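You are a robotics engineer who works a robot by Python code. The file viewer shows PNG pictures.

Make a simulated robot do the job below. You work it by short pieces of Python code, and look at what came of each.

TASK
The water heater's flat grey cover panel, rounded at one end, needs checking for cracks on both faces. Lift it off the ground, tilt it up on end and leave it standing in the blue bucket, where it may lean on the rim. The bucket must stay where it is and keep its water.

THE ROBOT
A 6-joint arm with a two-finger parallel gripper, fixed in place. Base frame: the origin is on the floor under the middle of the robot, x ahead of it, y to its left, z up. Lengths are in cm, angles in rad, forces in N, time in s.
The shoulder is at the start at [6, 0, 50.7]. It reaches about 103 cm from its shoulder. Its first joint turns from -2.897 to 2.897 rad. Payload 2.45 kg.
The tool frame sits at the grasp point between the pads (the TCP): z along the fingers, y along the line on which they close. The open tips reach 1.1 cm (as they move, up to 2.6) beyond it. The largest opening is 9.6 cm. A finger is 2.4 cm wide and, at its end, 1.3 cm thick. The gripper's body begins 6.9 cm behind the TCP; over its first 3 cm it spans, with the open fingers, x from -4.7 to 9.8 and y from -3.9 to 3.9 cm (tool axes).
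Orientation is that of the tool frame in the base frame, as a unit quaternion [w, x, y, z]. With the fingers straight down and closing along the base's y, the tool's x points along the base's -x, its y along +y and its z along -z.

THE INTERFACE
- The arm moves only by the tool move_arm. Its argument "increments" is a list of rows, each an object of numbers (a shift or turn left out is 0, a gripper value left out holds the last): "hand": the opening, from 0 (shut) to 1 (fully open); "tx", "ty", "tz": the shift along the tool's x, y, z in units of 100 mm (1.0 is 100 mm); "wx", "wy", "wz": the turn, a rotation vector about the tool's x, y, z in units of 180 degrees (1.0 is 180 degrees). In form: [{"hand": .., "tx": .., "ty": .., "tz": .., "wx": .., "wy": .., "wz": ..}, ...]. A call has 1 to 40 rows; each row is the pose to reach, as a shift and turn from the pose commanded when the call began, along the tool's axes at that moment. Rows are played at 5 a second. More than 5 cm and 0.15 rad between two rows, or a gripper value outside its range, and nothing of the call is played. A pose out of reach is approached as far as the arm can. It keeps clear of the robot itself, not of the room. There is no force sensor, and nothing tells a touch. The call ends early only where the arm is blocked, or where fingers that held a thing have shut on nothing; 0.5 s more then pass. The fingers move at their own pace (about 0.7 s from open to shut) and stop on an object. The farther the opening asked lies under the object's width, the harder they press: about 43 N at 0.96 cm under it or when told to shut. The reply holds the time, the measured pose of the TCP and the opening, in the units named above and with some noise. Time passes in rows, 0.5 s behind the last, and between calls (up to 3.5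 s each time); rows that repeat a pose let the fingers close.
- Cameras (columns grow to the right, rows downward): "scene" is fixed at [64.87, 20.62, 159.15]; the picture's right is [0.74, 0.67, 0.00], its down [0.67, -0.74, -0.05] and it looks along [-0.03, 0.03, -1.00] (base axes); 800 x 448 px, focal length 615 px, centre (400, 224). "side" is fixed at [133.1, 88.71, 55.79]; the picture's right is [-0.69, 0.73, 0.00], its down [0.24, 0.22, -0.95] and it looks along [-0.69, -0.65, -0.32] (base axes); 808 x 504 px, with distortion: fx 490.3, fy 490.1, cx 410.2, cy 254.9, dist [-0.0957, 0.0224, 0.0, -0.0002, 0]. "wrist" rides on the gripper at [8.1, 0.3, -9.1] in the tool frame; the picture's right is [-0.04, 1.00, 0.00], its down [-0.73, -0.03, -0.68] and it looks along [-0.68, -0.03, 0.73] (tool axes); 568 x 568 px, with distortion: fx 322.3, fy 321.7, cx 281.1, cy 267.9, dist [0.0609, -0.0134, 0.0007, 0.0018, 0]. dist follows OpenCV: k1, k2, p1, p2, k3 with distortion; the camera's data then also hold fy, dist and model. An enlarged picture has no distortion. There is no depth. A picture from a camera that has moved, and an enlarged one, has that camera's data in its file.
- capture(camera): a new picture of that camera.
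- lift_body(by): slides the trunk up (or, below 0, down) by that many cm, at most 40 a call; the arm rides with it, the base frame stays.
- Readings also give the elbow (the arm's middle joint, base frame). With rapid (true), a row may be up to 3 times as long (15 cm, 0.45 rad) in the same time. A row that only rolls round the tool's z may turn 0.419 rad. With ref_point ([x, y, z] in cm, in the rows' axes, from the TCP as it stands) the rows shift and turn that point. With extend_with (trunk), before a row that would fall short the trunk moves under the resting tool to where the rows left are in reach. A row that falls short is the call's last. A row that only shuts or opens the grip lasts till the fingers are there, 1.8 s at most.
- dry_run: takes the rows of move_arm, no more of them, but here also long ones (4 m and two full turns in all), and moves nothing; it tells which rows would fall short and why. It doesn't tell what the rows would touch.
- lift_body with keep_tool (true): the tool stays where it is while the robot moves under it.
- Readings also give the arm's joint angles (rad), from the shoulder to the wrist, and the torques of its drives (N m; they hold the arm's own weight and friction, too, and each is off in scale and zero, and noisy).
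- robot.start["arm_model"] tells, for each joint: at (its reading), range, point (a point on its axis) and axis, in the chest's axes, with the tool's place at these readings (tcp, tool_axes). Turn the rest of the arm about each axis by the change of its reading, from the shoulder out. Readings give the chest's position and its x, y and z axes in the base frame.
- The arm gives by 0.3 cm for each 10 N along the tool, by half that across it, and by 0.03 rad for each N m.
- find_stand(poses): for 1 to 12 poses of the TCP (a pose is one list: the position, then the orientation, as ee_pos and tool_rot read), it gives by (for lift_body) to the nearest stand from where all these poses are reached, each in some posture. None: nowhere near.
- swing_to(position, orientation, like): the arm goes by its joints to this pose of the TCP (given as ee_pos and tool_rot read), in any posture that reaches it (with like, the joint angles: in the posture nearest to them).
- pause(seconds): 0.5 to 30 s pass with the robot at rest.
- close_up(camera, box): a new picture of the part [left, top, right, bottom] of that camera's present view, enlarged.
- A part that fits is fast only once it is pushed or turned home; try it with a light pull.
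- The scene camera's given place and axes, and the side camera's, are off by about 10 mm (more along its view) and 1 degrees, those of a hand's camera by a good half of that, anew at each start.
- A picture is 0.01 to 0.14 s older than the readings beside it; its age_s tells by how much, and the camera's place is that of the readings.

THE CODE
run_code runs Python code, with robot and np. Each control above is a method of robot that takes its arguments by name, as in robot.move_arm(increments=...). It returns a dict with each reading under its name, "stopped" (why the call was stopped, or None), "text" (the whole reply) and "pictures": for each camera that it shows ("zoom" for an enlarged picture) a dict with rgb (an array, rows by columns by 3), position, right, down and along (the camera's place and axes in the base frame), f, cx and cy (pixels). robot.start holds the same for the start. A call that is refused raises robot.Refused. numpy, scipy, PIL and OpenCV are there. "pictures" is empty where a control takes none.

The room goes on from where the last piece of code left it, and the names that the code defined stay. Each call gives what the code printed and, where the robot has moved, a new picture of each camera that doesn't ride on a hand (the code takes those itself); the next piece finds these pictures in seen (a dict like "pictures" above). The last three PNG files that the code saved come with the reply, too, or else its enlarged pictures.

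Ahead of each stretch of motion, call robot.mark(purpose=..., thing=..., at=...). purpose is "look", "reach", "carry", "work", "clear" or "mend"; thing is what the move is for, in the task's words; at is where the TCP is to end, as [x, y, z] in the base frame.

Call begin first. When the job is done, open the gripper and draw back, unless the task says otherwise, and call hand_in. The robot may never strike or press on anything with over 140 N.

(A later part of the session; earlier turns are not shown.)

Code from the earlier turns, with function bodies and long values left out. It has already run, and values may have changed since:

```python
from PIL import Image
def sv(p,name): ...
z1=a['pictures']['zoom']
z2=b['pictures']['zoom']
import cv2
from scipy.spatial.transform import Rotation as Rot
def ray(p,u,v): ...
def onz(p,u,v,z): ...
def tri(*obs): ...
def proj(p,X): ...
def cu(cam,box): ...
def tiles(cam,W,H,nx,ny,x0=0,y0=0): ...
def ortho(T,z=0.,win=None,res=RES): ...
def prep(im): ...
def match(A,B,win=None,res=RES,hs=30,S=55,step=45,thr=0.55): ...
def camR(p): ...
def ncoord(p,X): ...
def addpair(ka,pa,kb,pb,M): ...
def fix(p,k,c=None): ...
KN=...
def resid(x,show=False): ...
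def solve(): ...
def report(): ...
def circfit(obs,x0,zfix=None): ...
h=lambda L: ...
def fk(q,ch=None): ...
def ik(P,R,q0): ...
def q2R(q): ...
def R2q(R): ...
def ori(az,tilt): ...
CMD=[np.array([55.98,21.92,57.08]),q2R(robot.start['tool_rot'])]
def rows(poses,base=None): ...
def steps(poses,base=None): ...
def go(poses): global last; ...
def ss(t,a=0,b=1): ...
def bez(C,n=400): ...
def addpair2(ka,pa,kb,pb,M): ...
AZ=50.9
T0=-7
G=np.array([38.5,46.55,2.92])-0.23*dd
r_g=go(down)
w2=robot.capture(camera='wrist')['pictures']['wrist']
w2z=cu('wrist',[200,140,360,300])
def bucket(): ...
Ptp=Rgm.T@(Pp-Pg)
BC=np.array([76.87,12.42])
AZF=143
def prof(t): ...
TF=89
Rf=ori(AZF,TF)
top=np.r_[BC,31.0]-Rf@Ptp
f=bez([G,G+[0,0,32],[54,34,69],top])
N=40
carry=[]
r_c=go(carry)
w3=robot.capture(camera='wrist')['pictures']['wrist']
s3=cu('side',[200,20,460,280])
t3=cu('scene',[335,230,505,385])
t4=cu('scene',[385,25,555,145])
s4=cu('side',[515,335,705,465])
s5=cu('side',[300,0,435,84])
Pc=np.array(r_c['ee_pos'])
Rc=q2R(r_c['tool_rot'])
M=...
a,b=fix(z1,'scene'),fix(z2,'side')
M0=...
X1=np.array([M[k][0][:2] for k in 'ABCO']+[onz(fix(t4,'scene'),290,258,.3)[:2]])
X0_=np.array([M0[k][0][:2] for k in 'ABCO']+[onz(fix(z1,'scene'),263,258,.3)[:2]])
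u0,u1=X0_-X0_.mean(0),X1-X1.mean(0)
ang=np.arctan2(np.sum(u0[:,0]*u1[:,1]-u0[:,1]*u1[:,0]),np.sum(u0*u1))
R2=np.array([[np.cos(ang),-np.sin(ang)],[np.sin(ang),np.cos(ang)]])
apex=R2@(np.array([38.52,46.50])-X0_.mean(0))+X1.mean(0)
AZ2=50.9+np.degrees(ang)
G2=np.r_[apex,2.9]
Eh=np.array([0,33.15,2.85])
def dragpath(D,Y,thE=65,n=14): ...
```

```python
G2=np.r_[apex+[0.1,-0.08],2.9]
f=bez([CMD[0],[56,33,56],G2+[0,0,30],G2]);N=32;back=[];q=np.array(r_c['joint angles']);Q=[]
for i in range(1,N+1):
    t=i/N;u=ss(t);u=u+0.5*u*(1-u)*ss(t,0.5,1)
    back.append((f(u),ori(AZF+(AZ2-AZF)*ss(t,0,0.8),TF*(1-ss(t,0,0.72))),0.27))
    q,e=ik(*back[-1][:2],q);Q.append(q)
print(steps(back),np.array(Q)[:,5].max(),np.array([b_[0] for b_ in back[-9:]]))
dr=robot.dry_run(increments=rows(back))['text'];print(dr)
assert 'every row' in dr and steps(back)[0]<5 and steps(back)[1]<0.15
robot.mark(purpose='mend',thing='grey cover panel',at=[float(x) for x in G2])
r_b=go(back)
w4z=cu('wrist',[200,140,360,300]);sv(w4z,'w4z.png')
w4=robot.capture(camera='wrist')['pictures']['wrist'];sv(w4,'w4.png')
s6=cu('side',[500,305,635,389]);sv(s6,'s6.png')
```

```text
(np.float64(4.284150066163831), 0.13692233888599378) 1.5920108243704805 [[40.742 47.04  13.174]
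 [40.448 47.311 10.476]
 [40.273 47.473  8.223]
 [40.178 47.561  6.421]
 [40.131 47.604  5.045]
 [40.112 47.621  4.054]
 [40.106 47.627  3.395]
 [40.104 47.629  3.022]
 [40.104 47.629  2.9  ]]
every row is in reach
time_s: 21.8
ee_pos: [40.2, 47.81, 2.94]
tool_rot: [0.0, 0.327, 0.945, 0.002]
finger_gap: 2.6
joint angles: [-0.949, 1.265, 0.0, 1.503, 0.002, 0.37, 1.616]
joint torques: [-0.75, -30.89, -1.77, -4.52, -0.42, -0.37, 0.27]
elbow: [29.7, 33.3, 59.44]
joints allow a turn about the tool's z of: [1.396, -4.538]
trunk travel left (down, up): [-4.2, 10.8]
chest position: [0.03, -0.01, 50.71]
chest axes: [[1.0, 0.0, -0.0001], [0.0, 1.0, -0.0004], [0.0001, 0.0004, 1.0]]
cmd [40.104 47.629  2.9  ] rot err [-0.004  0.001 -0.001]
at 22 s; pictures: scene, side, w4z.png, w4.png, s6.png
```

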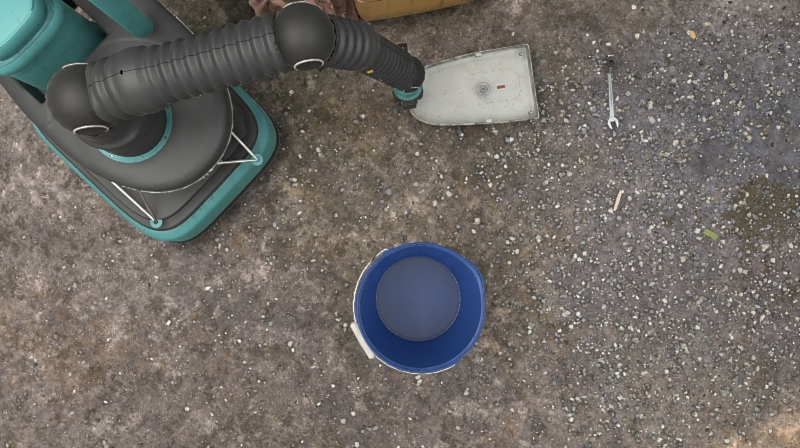

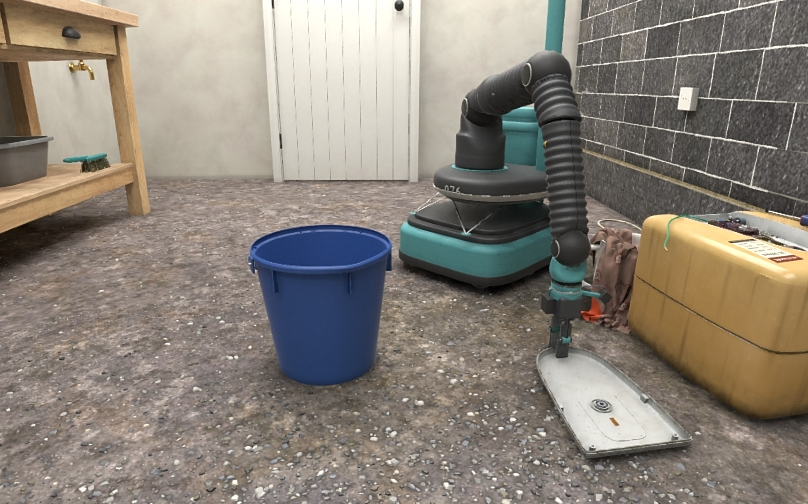

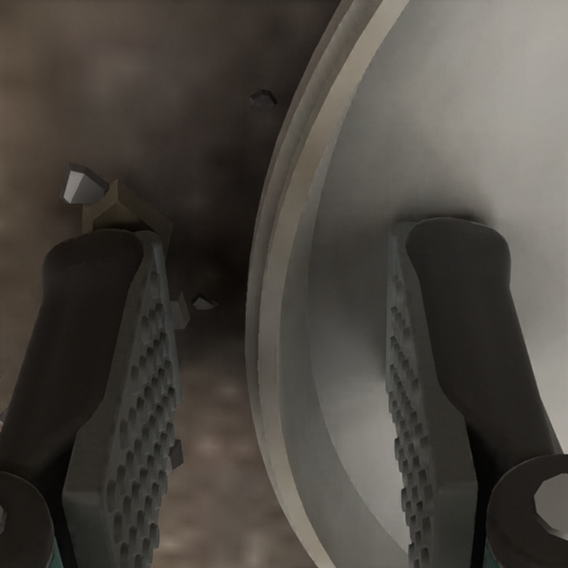

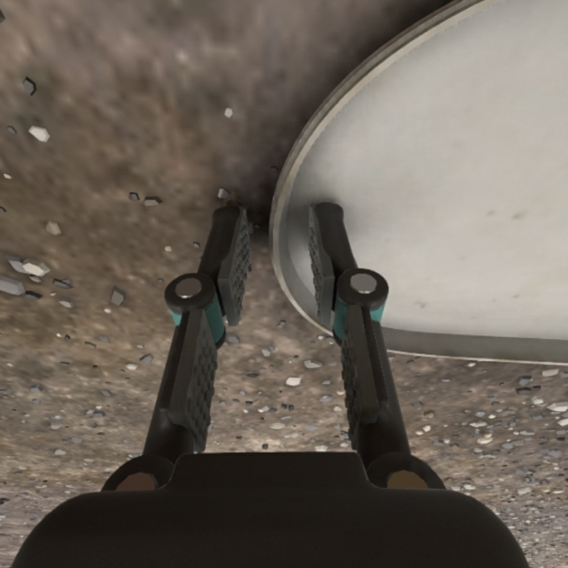

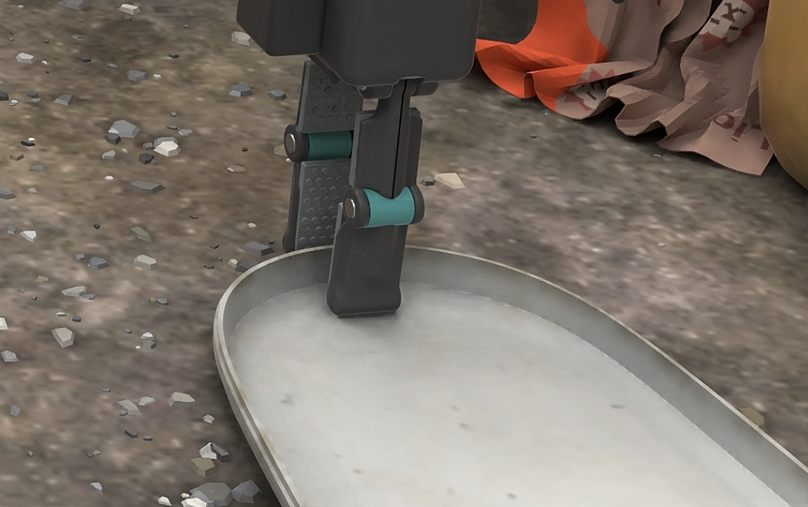

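```python
robot.mark(purpose='reach',thing='grey cover panel',at=[float(x) for x in G2])
r_g2=go([(CMD[0],CMD[1],0.0)])
w5z=cu('wrist',[200,140,360,300]);Image.fromarray(np.hstack([w2z['rgb'],w5z['rgb']])).save('w5z.png')
w5=robot.capture(camera='wrist')['pictures']['wrist'];Image.fromarray(np.hstack([w2['rgb'],w5['rgb']])).save('w5.png')
s7=cu('side',[515,335,705,465]);sv(s7,'s7.png')
```

```text
time_s: 22.5
ee_pos: [40.19, 47.82, 2.93]
tool_rot: [0.001, 0.326, 0.945, 0.002]
finger_gap: 0.78
joint angles: [-0.949, 1.265, 0.0, 1.503, 0.002, 0.37, 1.614]
joint torques: [-0.85, -30.44, -0.91, -4.85, -0.24, -0.18, 0.34]
elbow: [29.7, 33.3, 59.44]
joints allow a turn about the tool's z of: [1.396, -4.538]
trunk travel left (down, up): [-4.2, 10.8]
chest position: [0.03, -0.01, 50.71]
chest axes: [[1.0, 0.0, -0.0001], [0.0, 1.0, -0.0004], [0.0001, 0.0004, 1.0]]
cmd [40.104 47.629  2.9  ] rot err [-0.004 -0.001 -0.003]
at 23 s; pictures: scene, side, w5z.png, w5.png, s7.png
```

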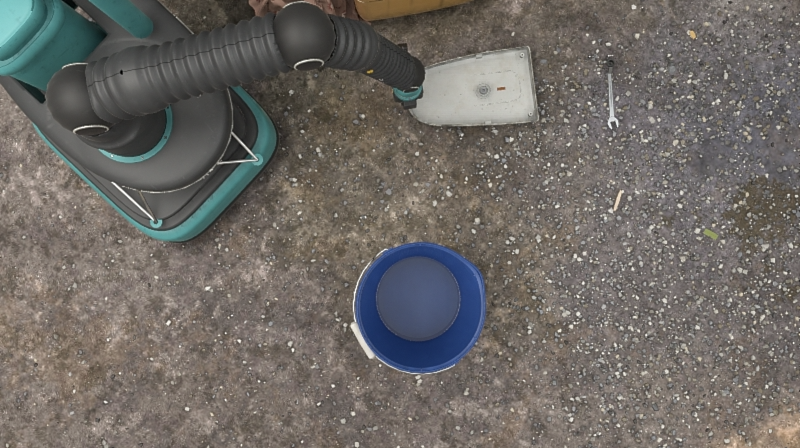

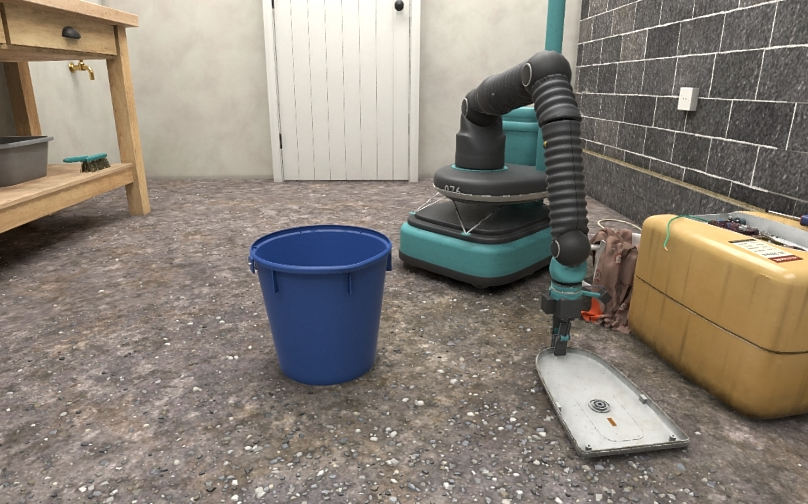

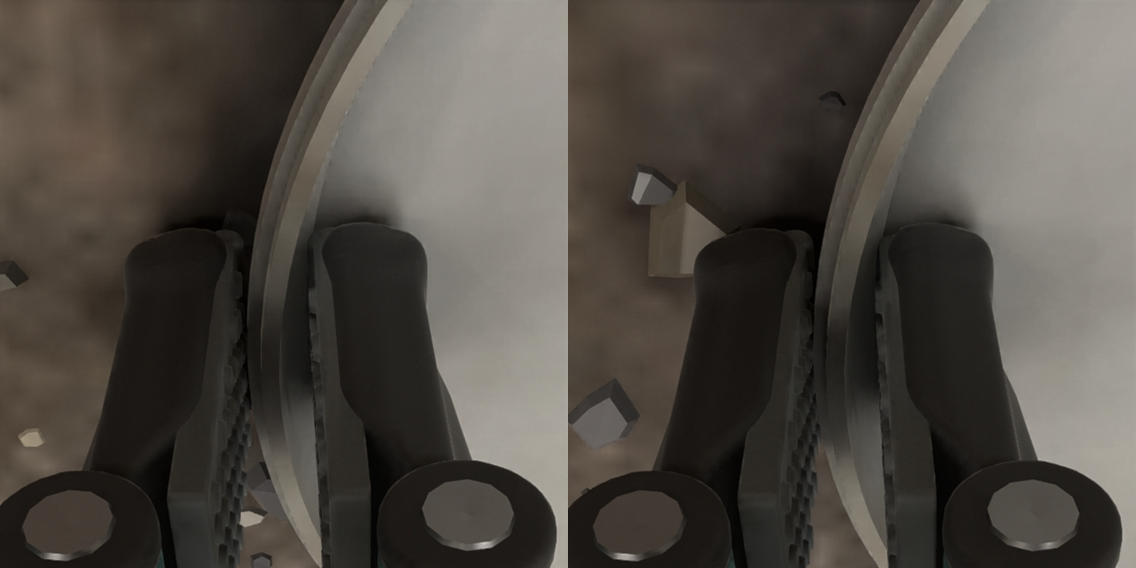

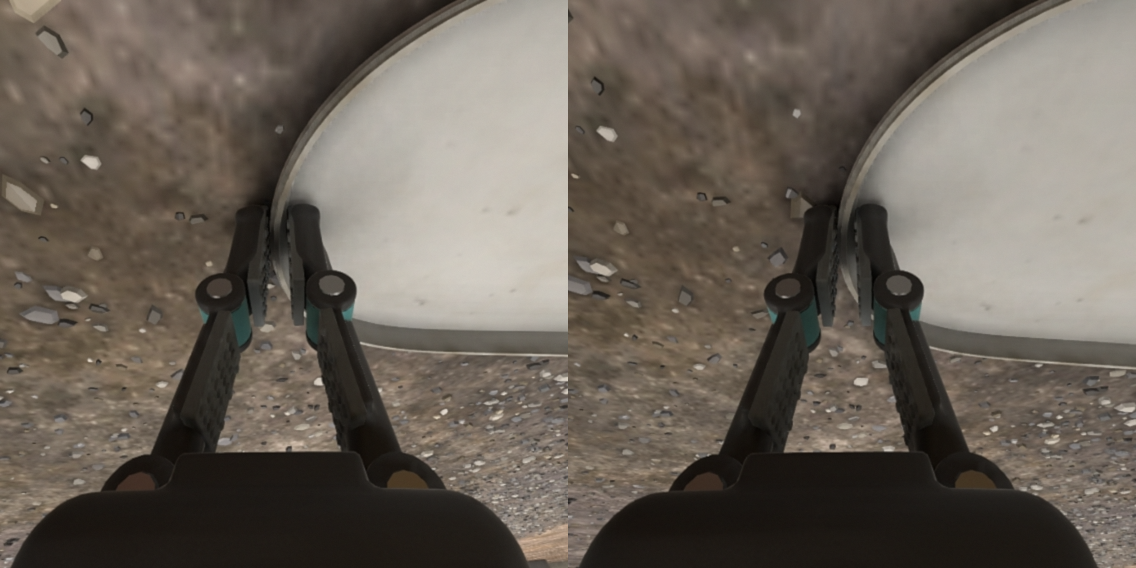

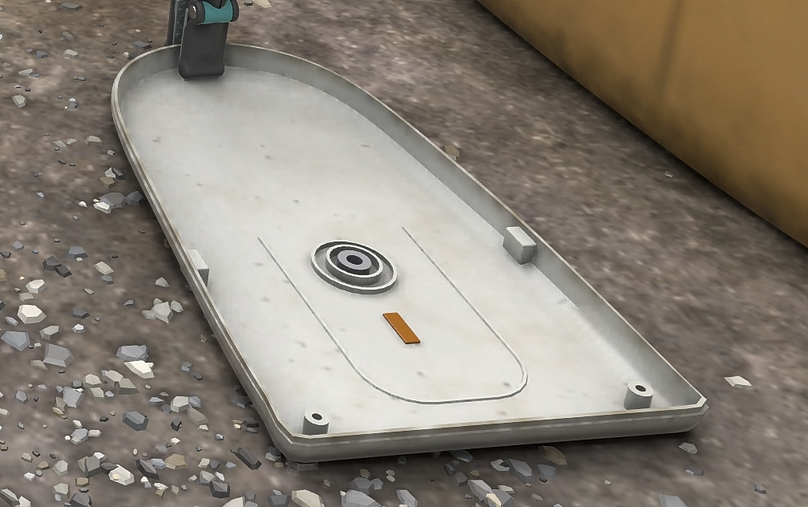

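```python
Eh=np.array([0,33.1,2.9])
TH=np.linspace(0,65,400);uu=TH/65;AZs=AZ2+45*uu**2;Ss=23*uu**1.7
E0=G2+ori(AZ2,0)@Eh;Es=E0[:2]-np.cumsum(np.r_[0,np.diff(Ss)][:,None]*np.stack([np.cos(np.radians(AZs)),np.sin(np.radians(AZs))],1),0)
def piv(th):
    R=ori(np.interp(th,TH,AZs),th);E=np.array([np.interp(th,TH,Es[:,0]),np.interp(th,TH,Es[:,1]),0.0])
    return (E-R@Eh,R)
N=9;st1=[piv(15*ss(i/N)) for i in range(1,N+1)];print(steps(st1))
robot.mark(purpose='carry',thing='grey cover panel',at=[float(x) for x in st1[-1][0]])
r1=go(st1)
w6z=cu('wrist',[200,140,360,300]);Image.fromarray(np.hstack([w5z['rgb'],w6z['rgb']])).save('w6z.png')
w6=robot.capture(camera='wrist')['pictures']['wrist'];Image.fromarray(np.hstack([w5['rgb'],w6['rgb']])).save('w6.png')
s8=cu('side',[490,280,730,465]);sv(s8,'s8.png')
```

```text
(np.float64(1.427434542930163), 0.044004635930192895)
time_s: 24.6
ee_pos: [41.17, 46.96, 11.36]
tool_rot: [-0.041, 0.304, 0.943, -0.124]
finger_gap: 0.78
joint angles: [-0.927, 1.182, 0.0, 1.381, -0.002, 0.84, 1.555]
joint torques: [0.01, -32.9, -1.63, -6.17, -0.35, -0.29, 0.11]
elbow: [29.76, 32.06, 62.59]
joints allow a turn about the tool's z of: [1.396, -4.538]
trunk travel left (down, up): [-4.2, 10.8]
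chest position: [0.04, -0.01, 50.71]
chest axes: [[1.0, 0.0, -0.0001], [0.0, 1.0, -0.0004], [0.0001, 0.0004, 1.0]]
cmd [41.162 46.801 11.368] rot err [ 0.     0.001 -0.002]
at 25 s; pictures: scene, side, w6z.png, w6.png, s8.png
```

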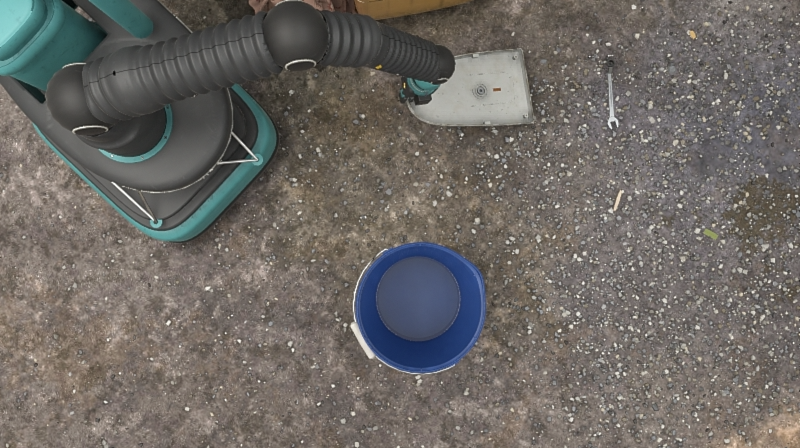

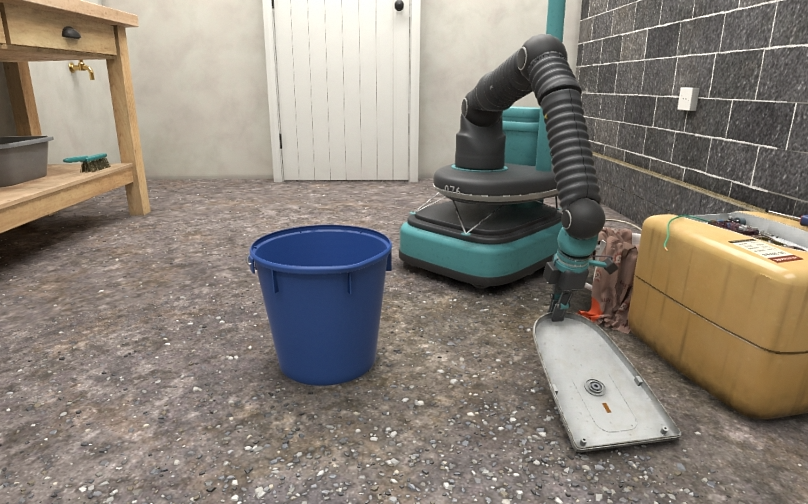

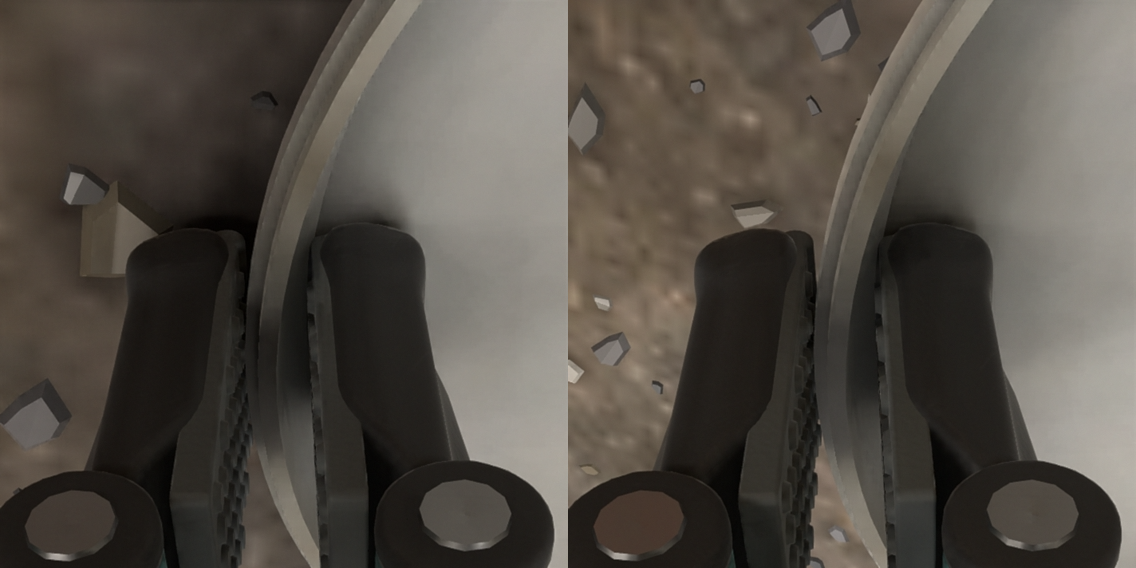

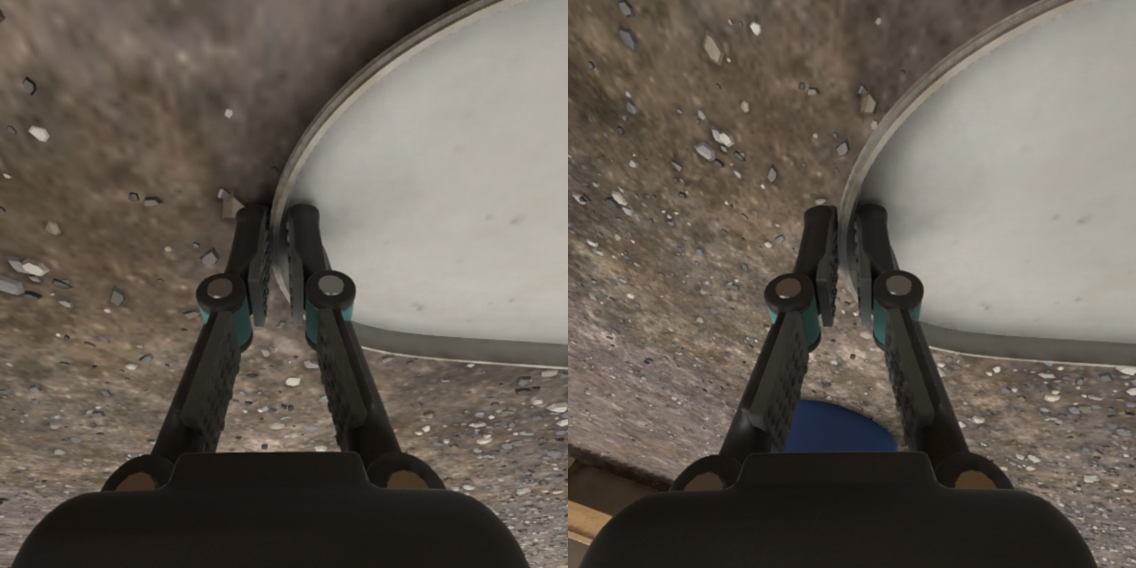

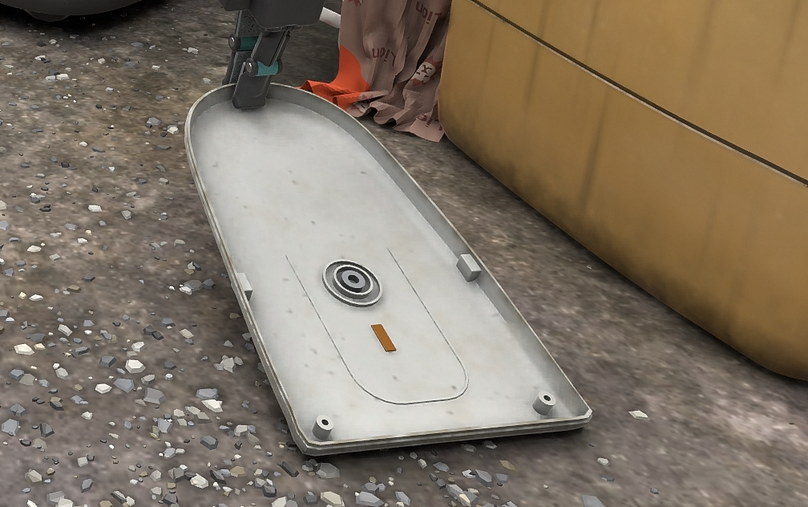

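```python
from scipy.interpolate import CubicHermiteSpline as HS
TH2=np.linspace(0,89.5,600);k0=50
azs=HS([k0,89.5],[AZ2+45*(k0/65)**2,120],[90*k0/65**2,0.9]);sss=HS([k0,89.5],[23*(k0/65)**1.7,37.5],[23*1.7*(k0/65)**0.7/65,0.6])
AZs2=np.where(TH2<k0,AZ2+45*(TH2/65)**2,azs(TH2));Ss2=np.where(TH2<k0,23*(TH2/65)**1.7,sss(TH2))
Es2=E0[:2]-np.cumsum(np.r_[0,np.diff(Ss2)][:,None]*np.stack([np.cos(np.radians(AZs2)),np.sin(np.radians(AZs2))],1),0)
def piv2(th):
    R=ori(np.interp(th,TH2,AZs2),th);c=0.08*ss(th,15,45)+6*(max(0,th-60)/29.5)**2
    E=np.array([np.interp(th,TH2,Es2[:,0]),np.interp(th,TH2,Es2[:,1]),c]);return (E-R@Eh,R)
N=28;st2=[piv2(15+74.5*prof(i/N)) for i in range(1,N+1)];print(steps(st2))
q=np.array(r1['joint angles']);Q=[]
for P,R in st2: q,e=ik(P,R,q);Q.append(q)
Q=np.array(Q);print(Q[:,5].max(),Q[:,3].min(),np.abs(np.diff(Q,axis=0)).max(0),st2[-1][0])
dr=robot.dry_run(increments=rows(st2))['text'];print(dr)
assert 'every row' in dr and Q[:,5].max()<1.95
robot.mark(purpose='carry',thing='grey cover panel',at=[float(x) for x in st2[-1][0]])
r2=go(st2)
w7z=cu('wrist',[200,140,360,300]);Image.fromarray(np.hstack([w5z['rgb'],w7z['rgb']])).save('w7z.png')
w7=robot.capture(camera='wrist')['pictures']['wrist'];Image.fromarray(np.hstack([w5['rgb'],w7['rgb']])).save('w7.png')
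s9=cu('side',[400,170,620,380]);sv(s9,'s9.png')
```

```text
(np.float64(2.0905768319835736), 0.09629365567016993)
1.9703488012735568 0.7173054016597933 [0.011 0.026 0.    0.065 0.09  0.107 0.074] [56.937 40.865 39.204]
every row is in reach
Traceback (most recent call last):
  File "code20", line 14, in <module>
    assert 'every row' in dr and Q[:,5].max()<1.95
           ^^^^^^^^^^^^^^^^^^^^^^^^^^^^^^^^^^^^^^^
AssertionError
at 25 s; pictures: scene, side
```

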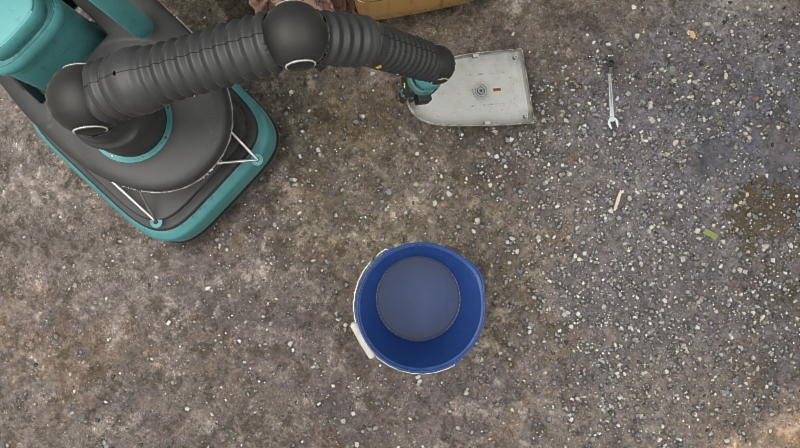

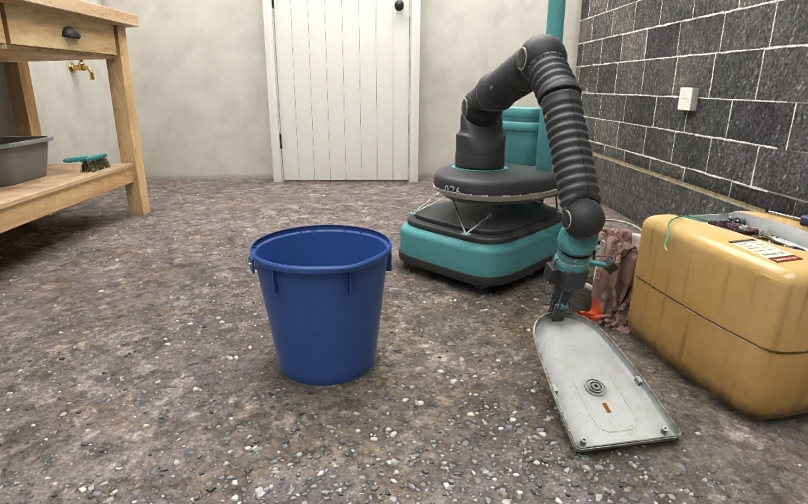

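```python
AZs2=AZs2+6*ss(TH2,15,70);Ss2=Ss2+2.5*ss(TH2,15,60)
Es2=E0[:2]-np.cumsum(np.r_[0,np.diff(Ss2)][:,None]*np.stack([np.cos(np.radians(AZs2)),np.sin(np.radians(AZs2))],1),0)
N=28;st2=[piv2(15+74.5*prof(i/N)) for i in range(1,N+1)];print(steps(st2))
q=np.array(r1['joint angles']);Q=[]
for P,R in st2: q,e=ik(P,R,q);Q.append(q)
Q=np.array(Q);print(Q[:,5].max(),Q[:,3].min(),np.abs(np.diff(Q,axis=0)).max(0),st2[-1][0],Es2[-1])
dr=robot.dry_run(increments=rows(st2))['text'];print(dr)
assert 'every row' in dr and Q[:,5].max()<1.92 and np.linalg.norm(Es2[-1]-BC)>24
robot.mark(purpose='carry',thing='grey cover panel',at=[float(x) for x in st2[-1][0]])
r2=go(st2)
w7z=cu('wrist',[200,140,360,300]);Image.fromarray(np.hstack([w5z['rgb'],w7z['rgb']])).save('w7z.png')
w7=robot.capture(camera='wrist')['pictures']['wrist'];Image.fromarray(np.hstack([w5['rgb'],w7['rgb']])).save('w7.png')
s9=cu('side',[380,160,600,370]);sv(s9,'s9.png')
```

```text
(np.float64(2.256799715942416), 0.10203812362506712)
1.8232634952222042 0.9077069828469543 [0.011 0.021 0.    0.053 0.089 0.099 0.069] [58.433 38.805 39.204] [59.968 36.692]
every row is in reach
time_s: 30.5
ee_pos: [58.44, 38.98, 39.12]
tool_rot: [0.216, -0.218, 0.676, -0.669]
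finger_gap: 0.78
joint angles: [-0.963, 1.147, 0.0, 1.222, -1.314, 1.798, 0.829]
joint torques: [-0.26, -34.09, -1.64, -7.77, -1.52, 0.9, 0.31]
elbow: [28.51, 32.44, 64.19]
joints allow a turn about the tool's z of: [2.094, -3.84]
trunk travel left (down, up): [-4.2, 10.8]
chest position: [0.04, -0.01, 50.71]
chest axes: [[1.0, 0.0, -0.0001], [0.0, 1.0, -0.0004], [0.0001, 0.0004, 1.0]]
cmd [58.433 38.805 39.204] rot err [-0.002  0.004  0.   ]
at 31 s; pictures: scene, side, w7z.png, w7.png, s9.png
```

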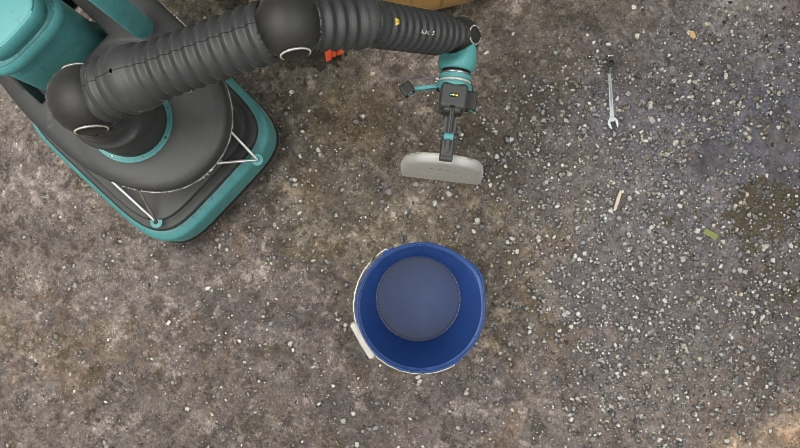

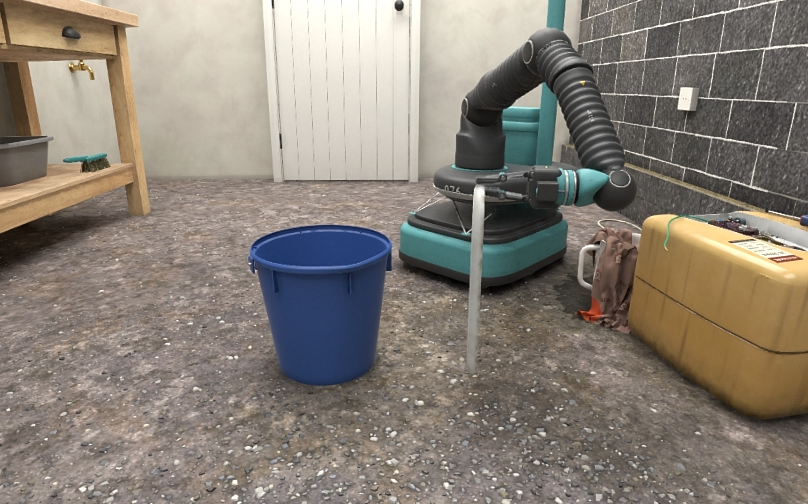

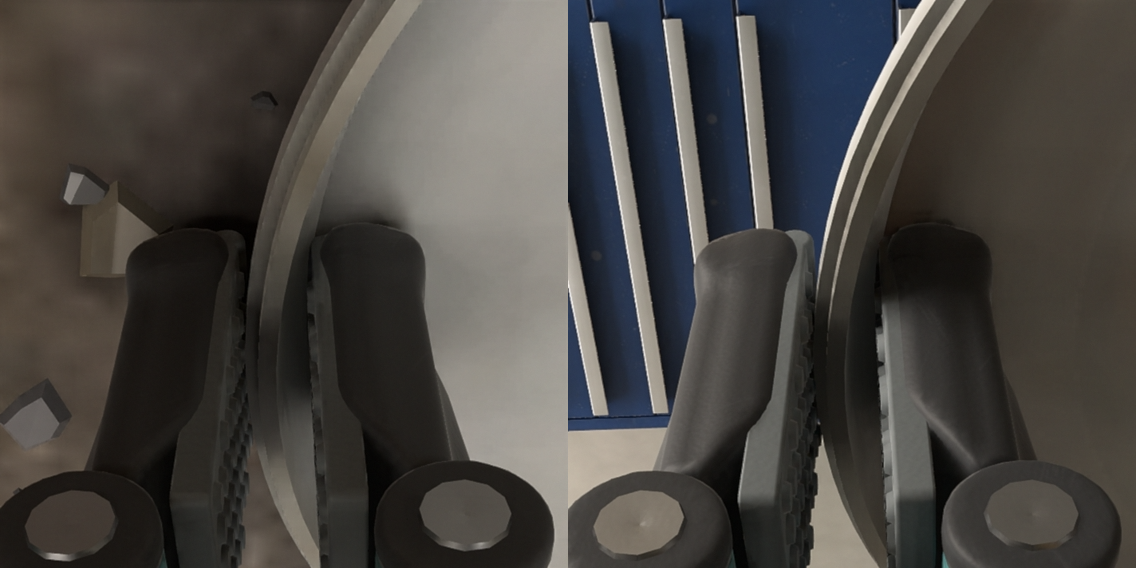

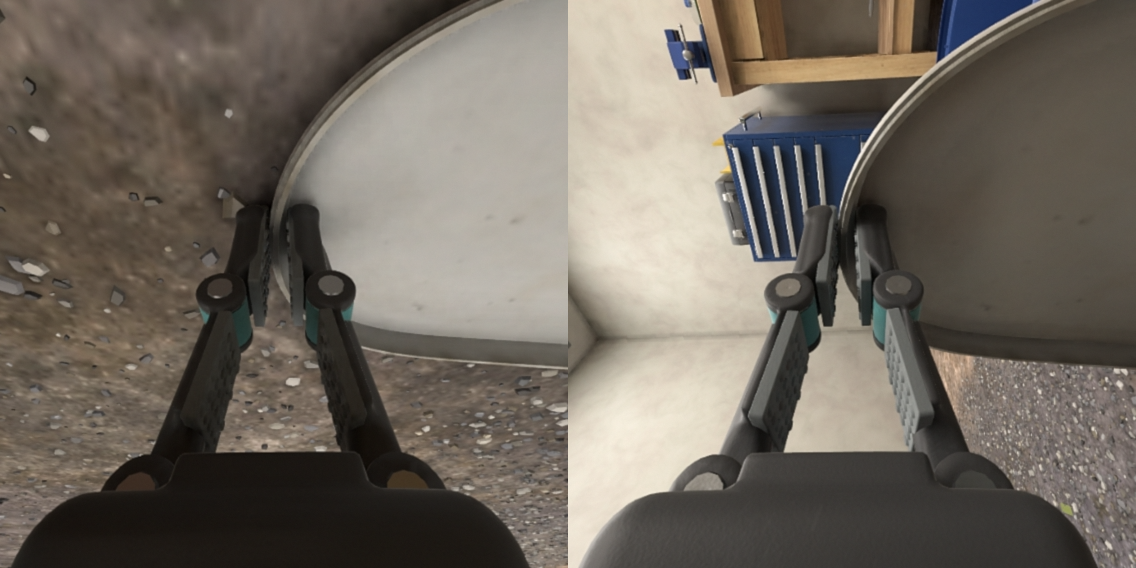

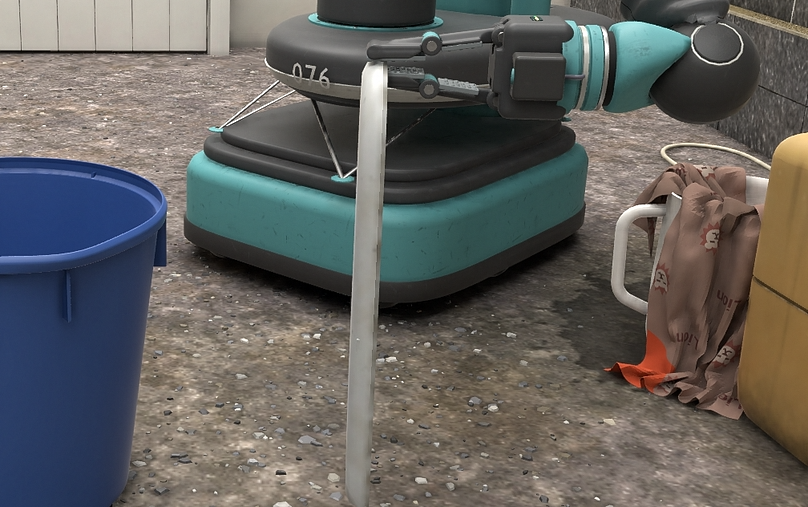

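```python
b=fix(s7,'side');A=onz(b,316,416,1.45);B=onz(b,639,387,1.42)
w_=(B-A)[:2];w_/=np.linalg.norm(w_);d_=np.array([w_[1],-w_[0]])
Rp=ori(np.degrees(np.arctan2(d_[1],d_[0])),0);Pp=np.r_[(A+B)[:2]/2+2.0*d_-0.05*w_,0.95]
Pg=np.array(r_g2['ee_pos']);Rgm=q2R(r_g2['tool_rot']);Rtp=Rgm.T@Rp;Ptp=Rgm.T@(Pp-Pg);print(Ptp,np.degrees(Rot.from_matrix(Rtp).as_rotvec()))
HW=[(0,9.4),(0.6,9.95),(6.6,9.75),(13.3,9.42),(20.6,8.75),(27.6,7.55),(30.5,5.9),(32.2,3.9),(33.1,2.1),(33.45,0)]
OUT=np.array([[x,-y] for y,x in HW]+[[-x,-y] for y,x in HW[::-1]])
def overlay(p,k,r,name=None,sc=1):
    P=np.array(r['ee_pos']);R=q2R(r['tool_rot']);im=cv2.resize(p['rgb'],None,fx=sc,fy=sc,interpolation=cv2.INTER_CUBIC)
    for z,c in((-0.95,(255,0,0)),(0.95,(0,255,0))):
        X=(R@(Ptp[:,None]+Rtp@np.c_[OUT,np.full(len(OUT),z)].T)).T+P
        for u in proj(fix(p,k),X)*sc: cv2.circle(im,tuple(np.round(u).astype(int)),2,c,-1)
    if name: Image.fromarray(im).save(name)
    return im
t5=cu('scene',[378,125,511,200]);s10=cu('side',[400,290,560,390])
overlay(t5,'scene',r2,'a.png');_=overlay(s10,'side',r2,'b.png')
```

```text
[-0.816 32.822  2.126] [0.254 0.031 1.031]
at 31 s; pictures: a.png, b.png
```

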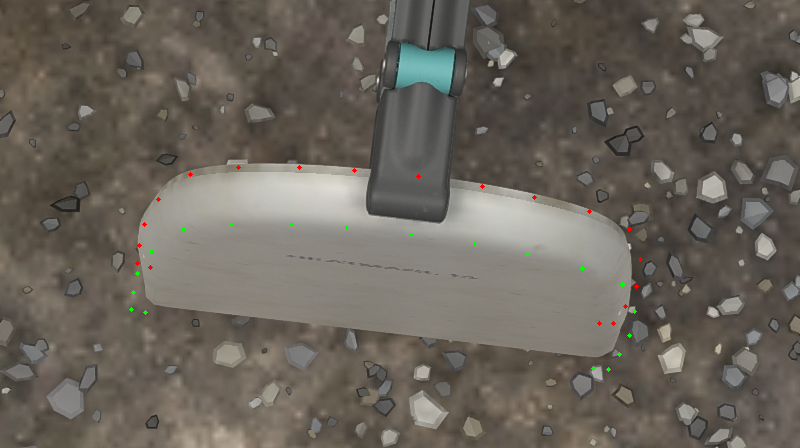

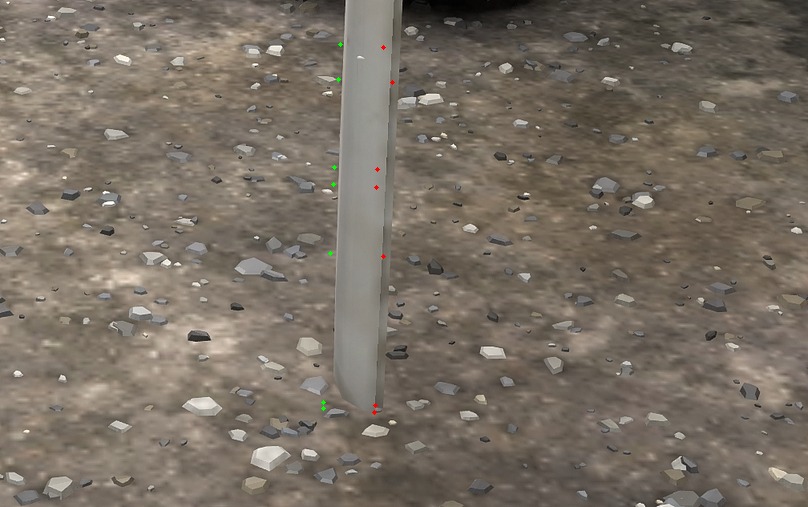

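```python
Ptp=np.array([-0.75,32.85,1.85]);Rtp=Rot.from_rotvec(np.radians([-0.2,0,1.0])).as_matrix()
BC=np.array([76.82,12.45]);AZF=140
def tool_from_panel(E,Rp): R=Rp@Rtp.T;return (E-R@Ptp,R)
Ea=CMD[0]+CMD[1]@Ptp;Ra=CMD[1]@Rtp;Rb=ori(AZF,90);rv=Rot.from_matrix(Ra.T@Rb).as_rotvec()
N=34;st3=[]
for i in range(1,N+1):
    t=i/N;hh=ss(t,0.12,0.72)
    E=np.r_[Ea[:2]+(BC-Ea[:2])*hh,Ea[2]+(33-Ea[2])*ss(t,0,0.44)-24*ss(t,0.54,1)]
    st3.append(tool_from_panel(E,Ra@Rot.from_rotvec(rv*ss(t,0.05,0.7)).as_matrix()))
    dist=np.linalg.norm(E[:2]-BC);assert E[2]>30 or dist>19.5 or dist<2,(E,dist)
print(steps(st3));dr=robot.dry_run(increments=rows(st3))['text'];print(dr);assert 'every row' in dr
robot.mark(purpose='carry',thing='grey cover panel',at=[float(x) for x in st3[-1][0]])
r3=go(st3)
t6=cu('scene',[350,240,490,360]);overlay(t6,'scene',r3,'a.png',1.6)
s11=cu('side',[235,140,455,290]);overlay(s11,'side',r3,'b.png')
w8=robot.capture(camera='wrist')['pictures']['wrist'];Image.fromarray(np.hstack([w7['rgb'],w8['rgb']])).save('w8.png')
```

```text
(np.float64(3.022106248840122), 0.01663244241437322)
every row is in reach
time_s: 37.7
ee_pos: [75.22, 13.7, 41.79]
tool_rot: [-0.294, 0.304, -0.638, 0.643]
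finger_gap: 0.78
joint angles: [-0.49, 0.927, 0.0, 1.663, -1.902, 1.372, 1.037]
joint torques: [-0.36, -30.84, -1.13, -7.38, -1.37, 1.24, 0.15]
elbow: [37.68, 16.72, 72.56]
joints allow a turn about the tool's z of: [1.92, -4.014]
trunk travel left (down, up): [-4.2, 10.8]
chest position: [0.04, -0.02, 50.71]
chest axes: [[1.0, 0.0, -0.0002], [0.0, 1.0, -0.0002], [0.0002, 0.0002, 1.0]]
cmd [75.201 13.578 41.851] rot err [-0.003 -0.001  0.002]
at 38 s; pictures: scene, side, a.png, b.png, w8.png
```

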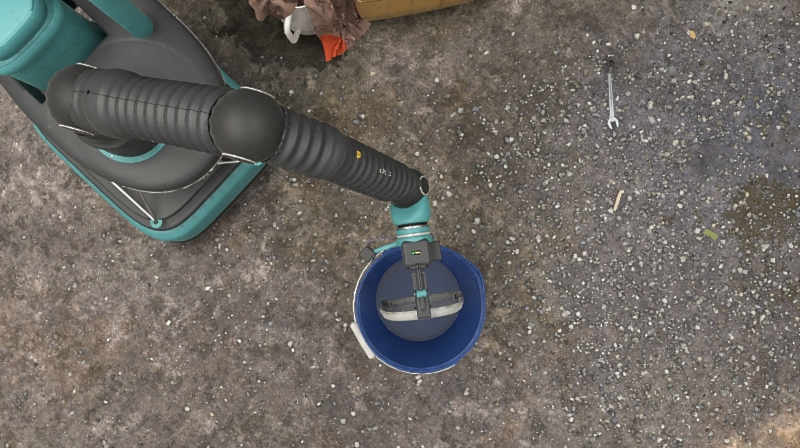

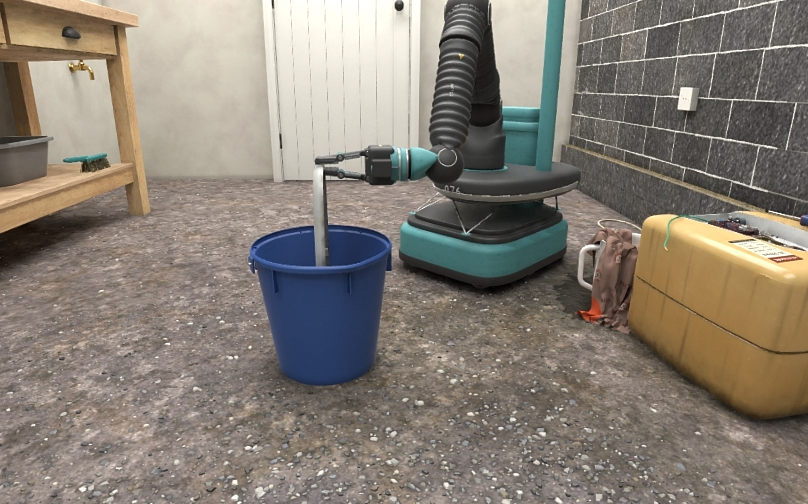

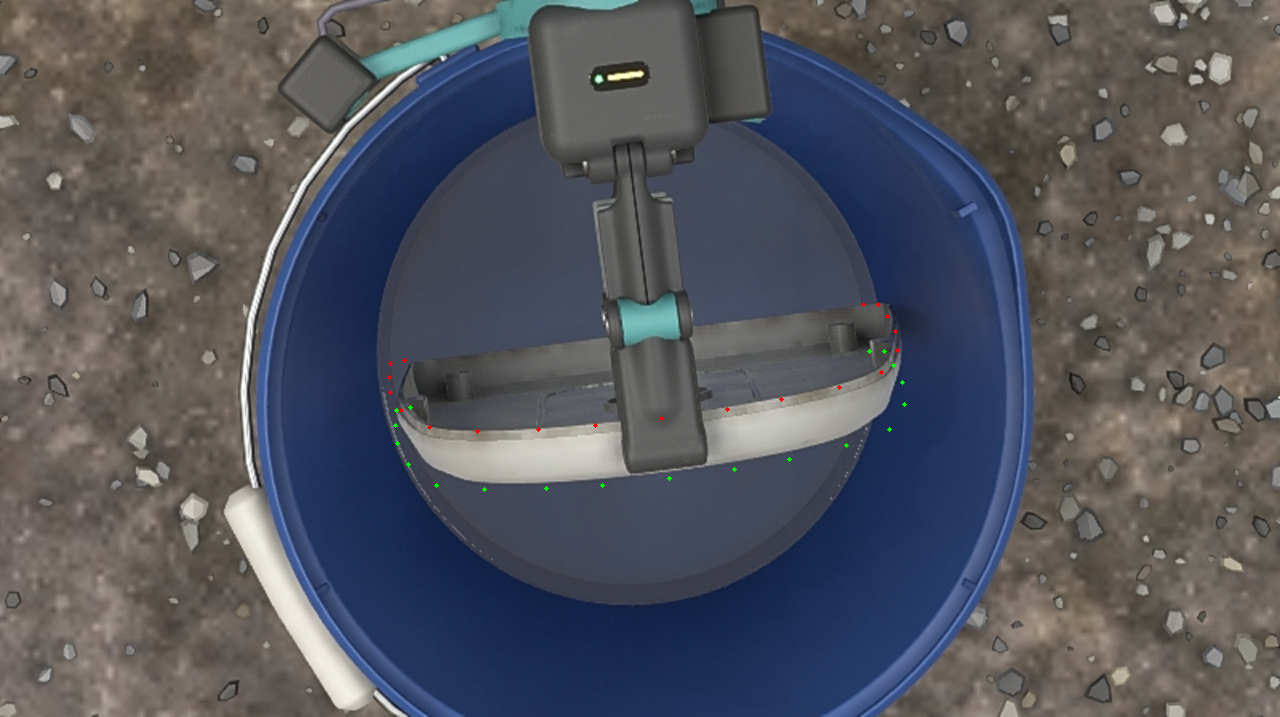

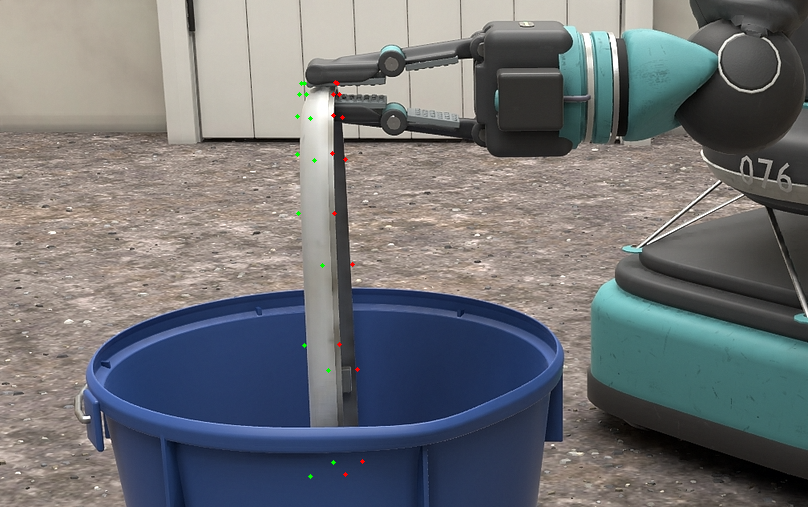

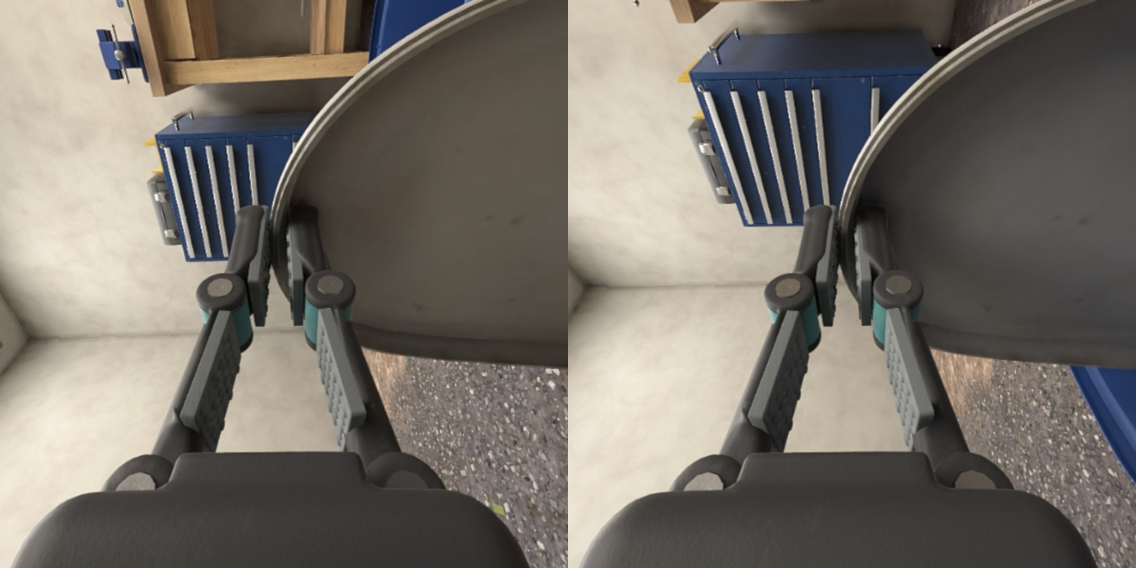

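```python
q=fix(t6,'scene')
c1=onz(q,412/1.6,361/1.6,9);c2=onz(q,887/1.6,304/1.6,9);b1=onz(q,458/1.6,372/1.6,11);b2=onz(q,841/1.6,325/1.6,11)
wc=circfit([(q,[(u/1.6,v/1.6) for u,v in[(377,350),(630,604),(450,176),(452,529),(806,531),(806,178)]])],[76,12,10,4],4.05);print(wc)
P3=np.array(r3['ee_pos']);R3=q2R(r3['tool_rot'])
print(R3.T@((c1+c2)/2-P3),R3.T@((b1+b2)/2-P3),(c1+c2)/2,(b1+b2)/2)
xo=((R3.T@((c1+c2)/2-P3))[0]+(R3.T@((b1+b2)/2-P3))[0])/2
Ptp[0]=xo;BC=wc[0][:2]
Ea=CMD[0]+CMD[1]@Ptp;LEAN=19.5
Eb=np.r_[BC-(P3-CMD[0])[:2]*0.7,1.0+0.95*np.sin(np.radians(LEAN))];print(Ea,Eb)
assert np.linalg.norm((Ea-Eb)[:2])<0.9
N=16;st4=[]
for i in range(1,N+1):
    t=i/N;u=ss(t);u=u+0.6*u*(1-u)
    st4.append(tool_from_panel(np.r_[(Ea+(Eb-Ea)*ss(t,0,0.45))[:2],Ea[2]+(Eb[2]-Ea[2])*u],ori(AZF,90-LEAN*ss(t,0.1,1))))
print(steps(st4));dr=robot.dry_run(increments=rows(st4))['text'];print(dr);assert 'every row' in dr
robot.mark(purpose='carry',thing='grey cover panel',at=[float(x) for x in st4[-1][0]])
r4=go(st4)
t7=cu('scene',[335,230,505,385]);overlay(t7,'scene',r4,'a.png',1.6)
s12=cu('side',[225,160,445,310]);overlay(s12,'side',r4,'b.png')
w9=robot.capture(camera='wrist')['pictures']['wrist'];Image.fromarray(np.hstack([w8['rgb'],w9['rgb']])).save('w9.png')
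```

```text
(array([76.821, 12.335, 10.491,  4.   ]), np.float64(0.06060065251747382))
[-1.39  32.773  0.977] [-1.236 30.775  1.45 ] [76.54  13.732  9.   ] [76.823 13.335 11.   ]
[77.182 12.881  8.99 ] [76.808 12.249  1.317]
(np.float64(1.4021090873909536), 0.03533346236385006)
every row is in reach
time_s: 41.2
ee_pos: [83.37, 5.82, 32.95]
tool_rot: [0.241, -0.349, 0.736, -0.527]
finger_gap: 0.78
joint angles: [-0.305, 1.038, 0.0, 1.454, -1.826, 0.969, 0.892]
joint torques: [-0.95, -33.48, -1.42, -7.78, -1.26, 0.88, 0.31]
elbow: [42.05, 11.39, 68.32]
joints allow a turn about the tool's z of: [2.094, -3.84]
trunk travel left (down, up): [-4.2, 10.8]
chest position: [0.04, -0.02, 50.71]
chest axes: [[1.0, 0.0, -0.0002], [0.0, 1.0, -0.0002], [0.0002, 0.0002, 1.0]]
cmd [83.316  5.822 32.949] rot err [0.003 0.001 0.004]
at 41 s; pictures: scene, side, a.png, b.png, w9.png
```

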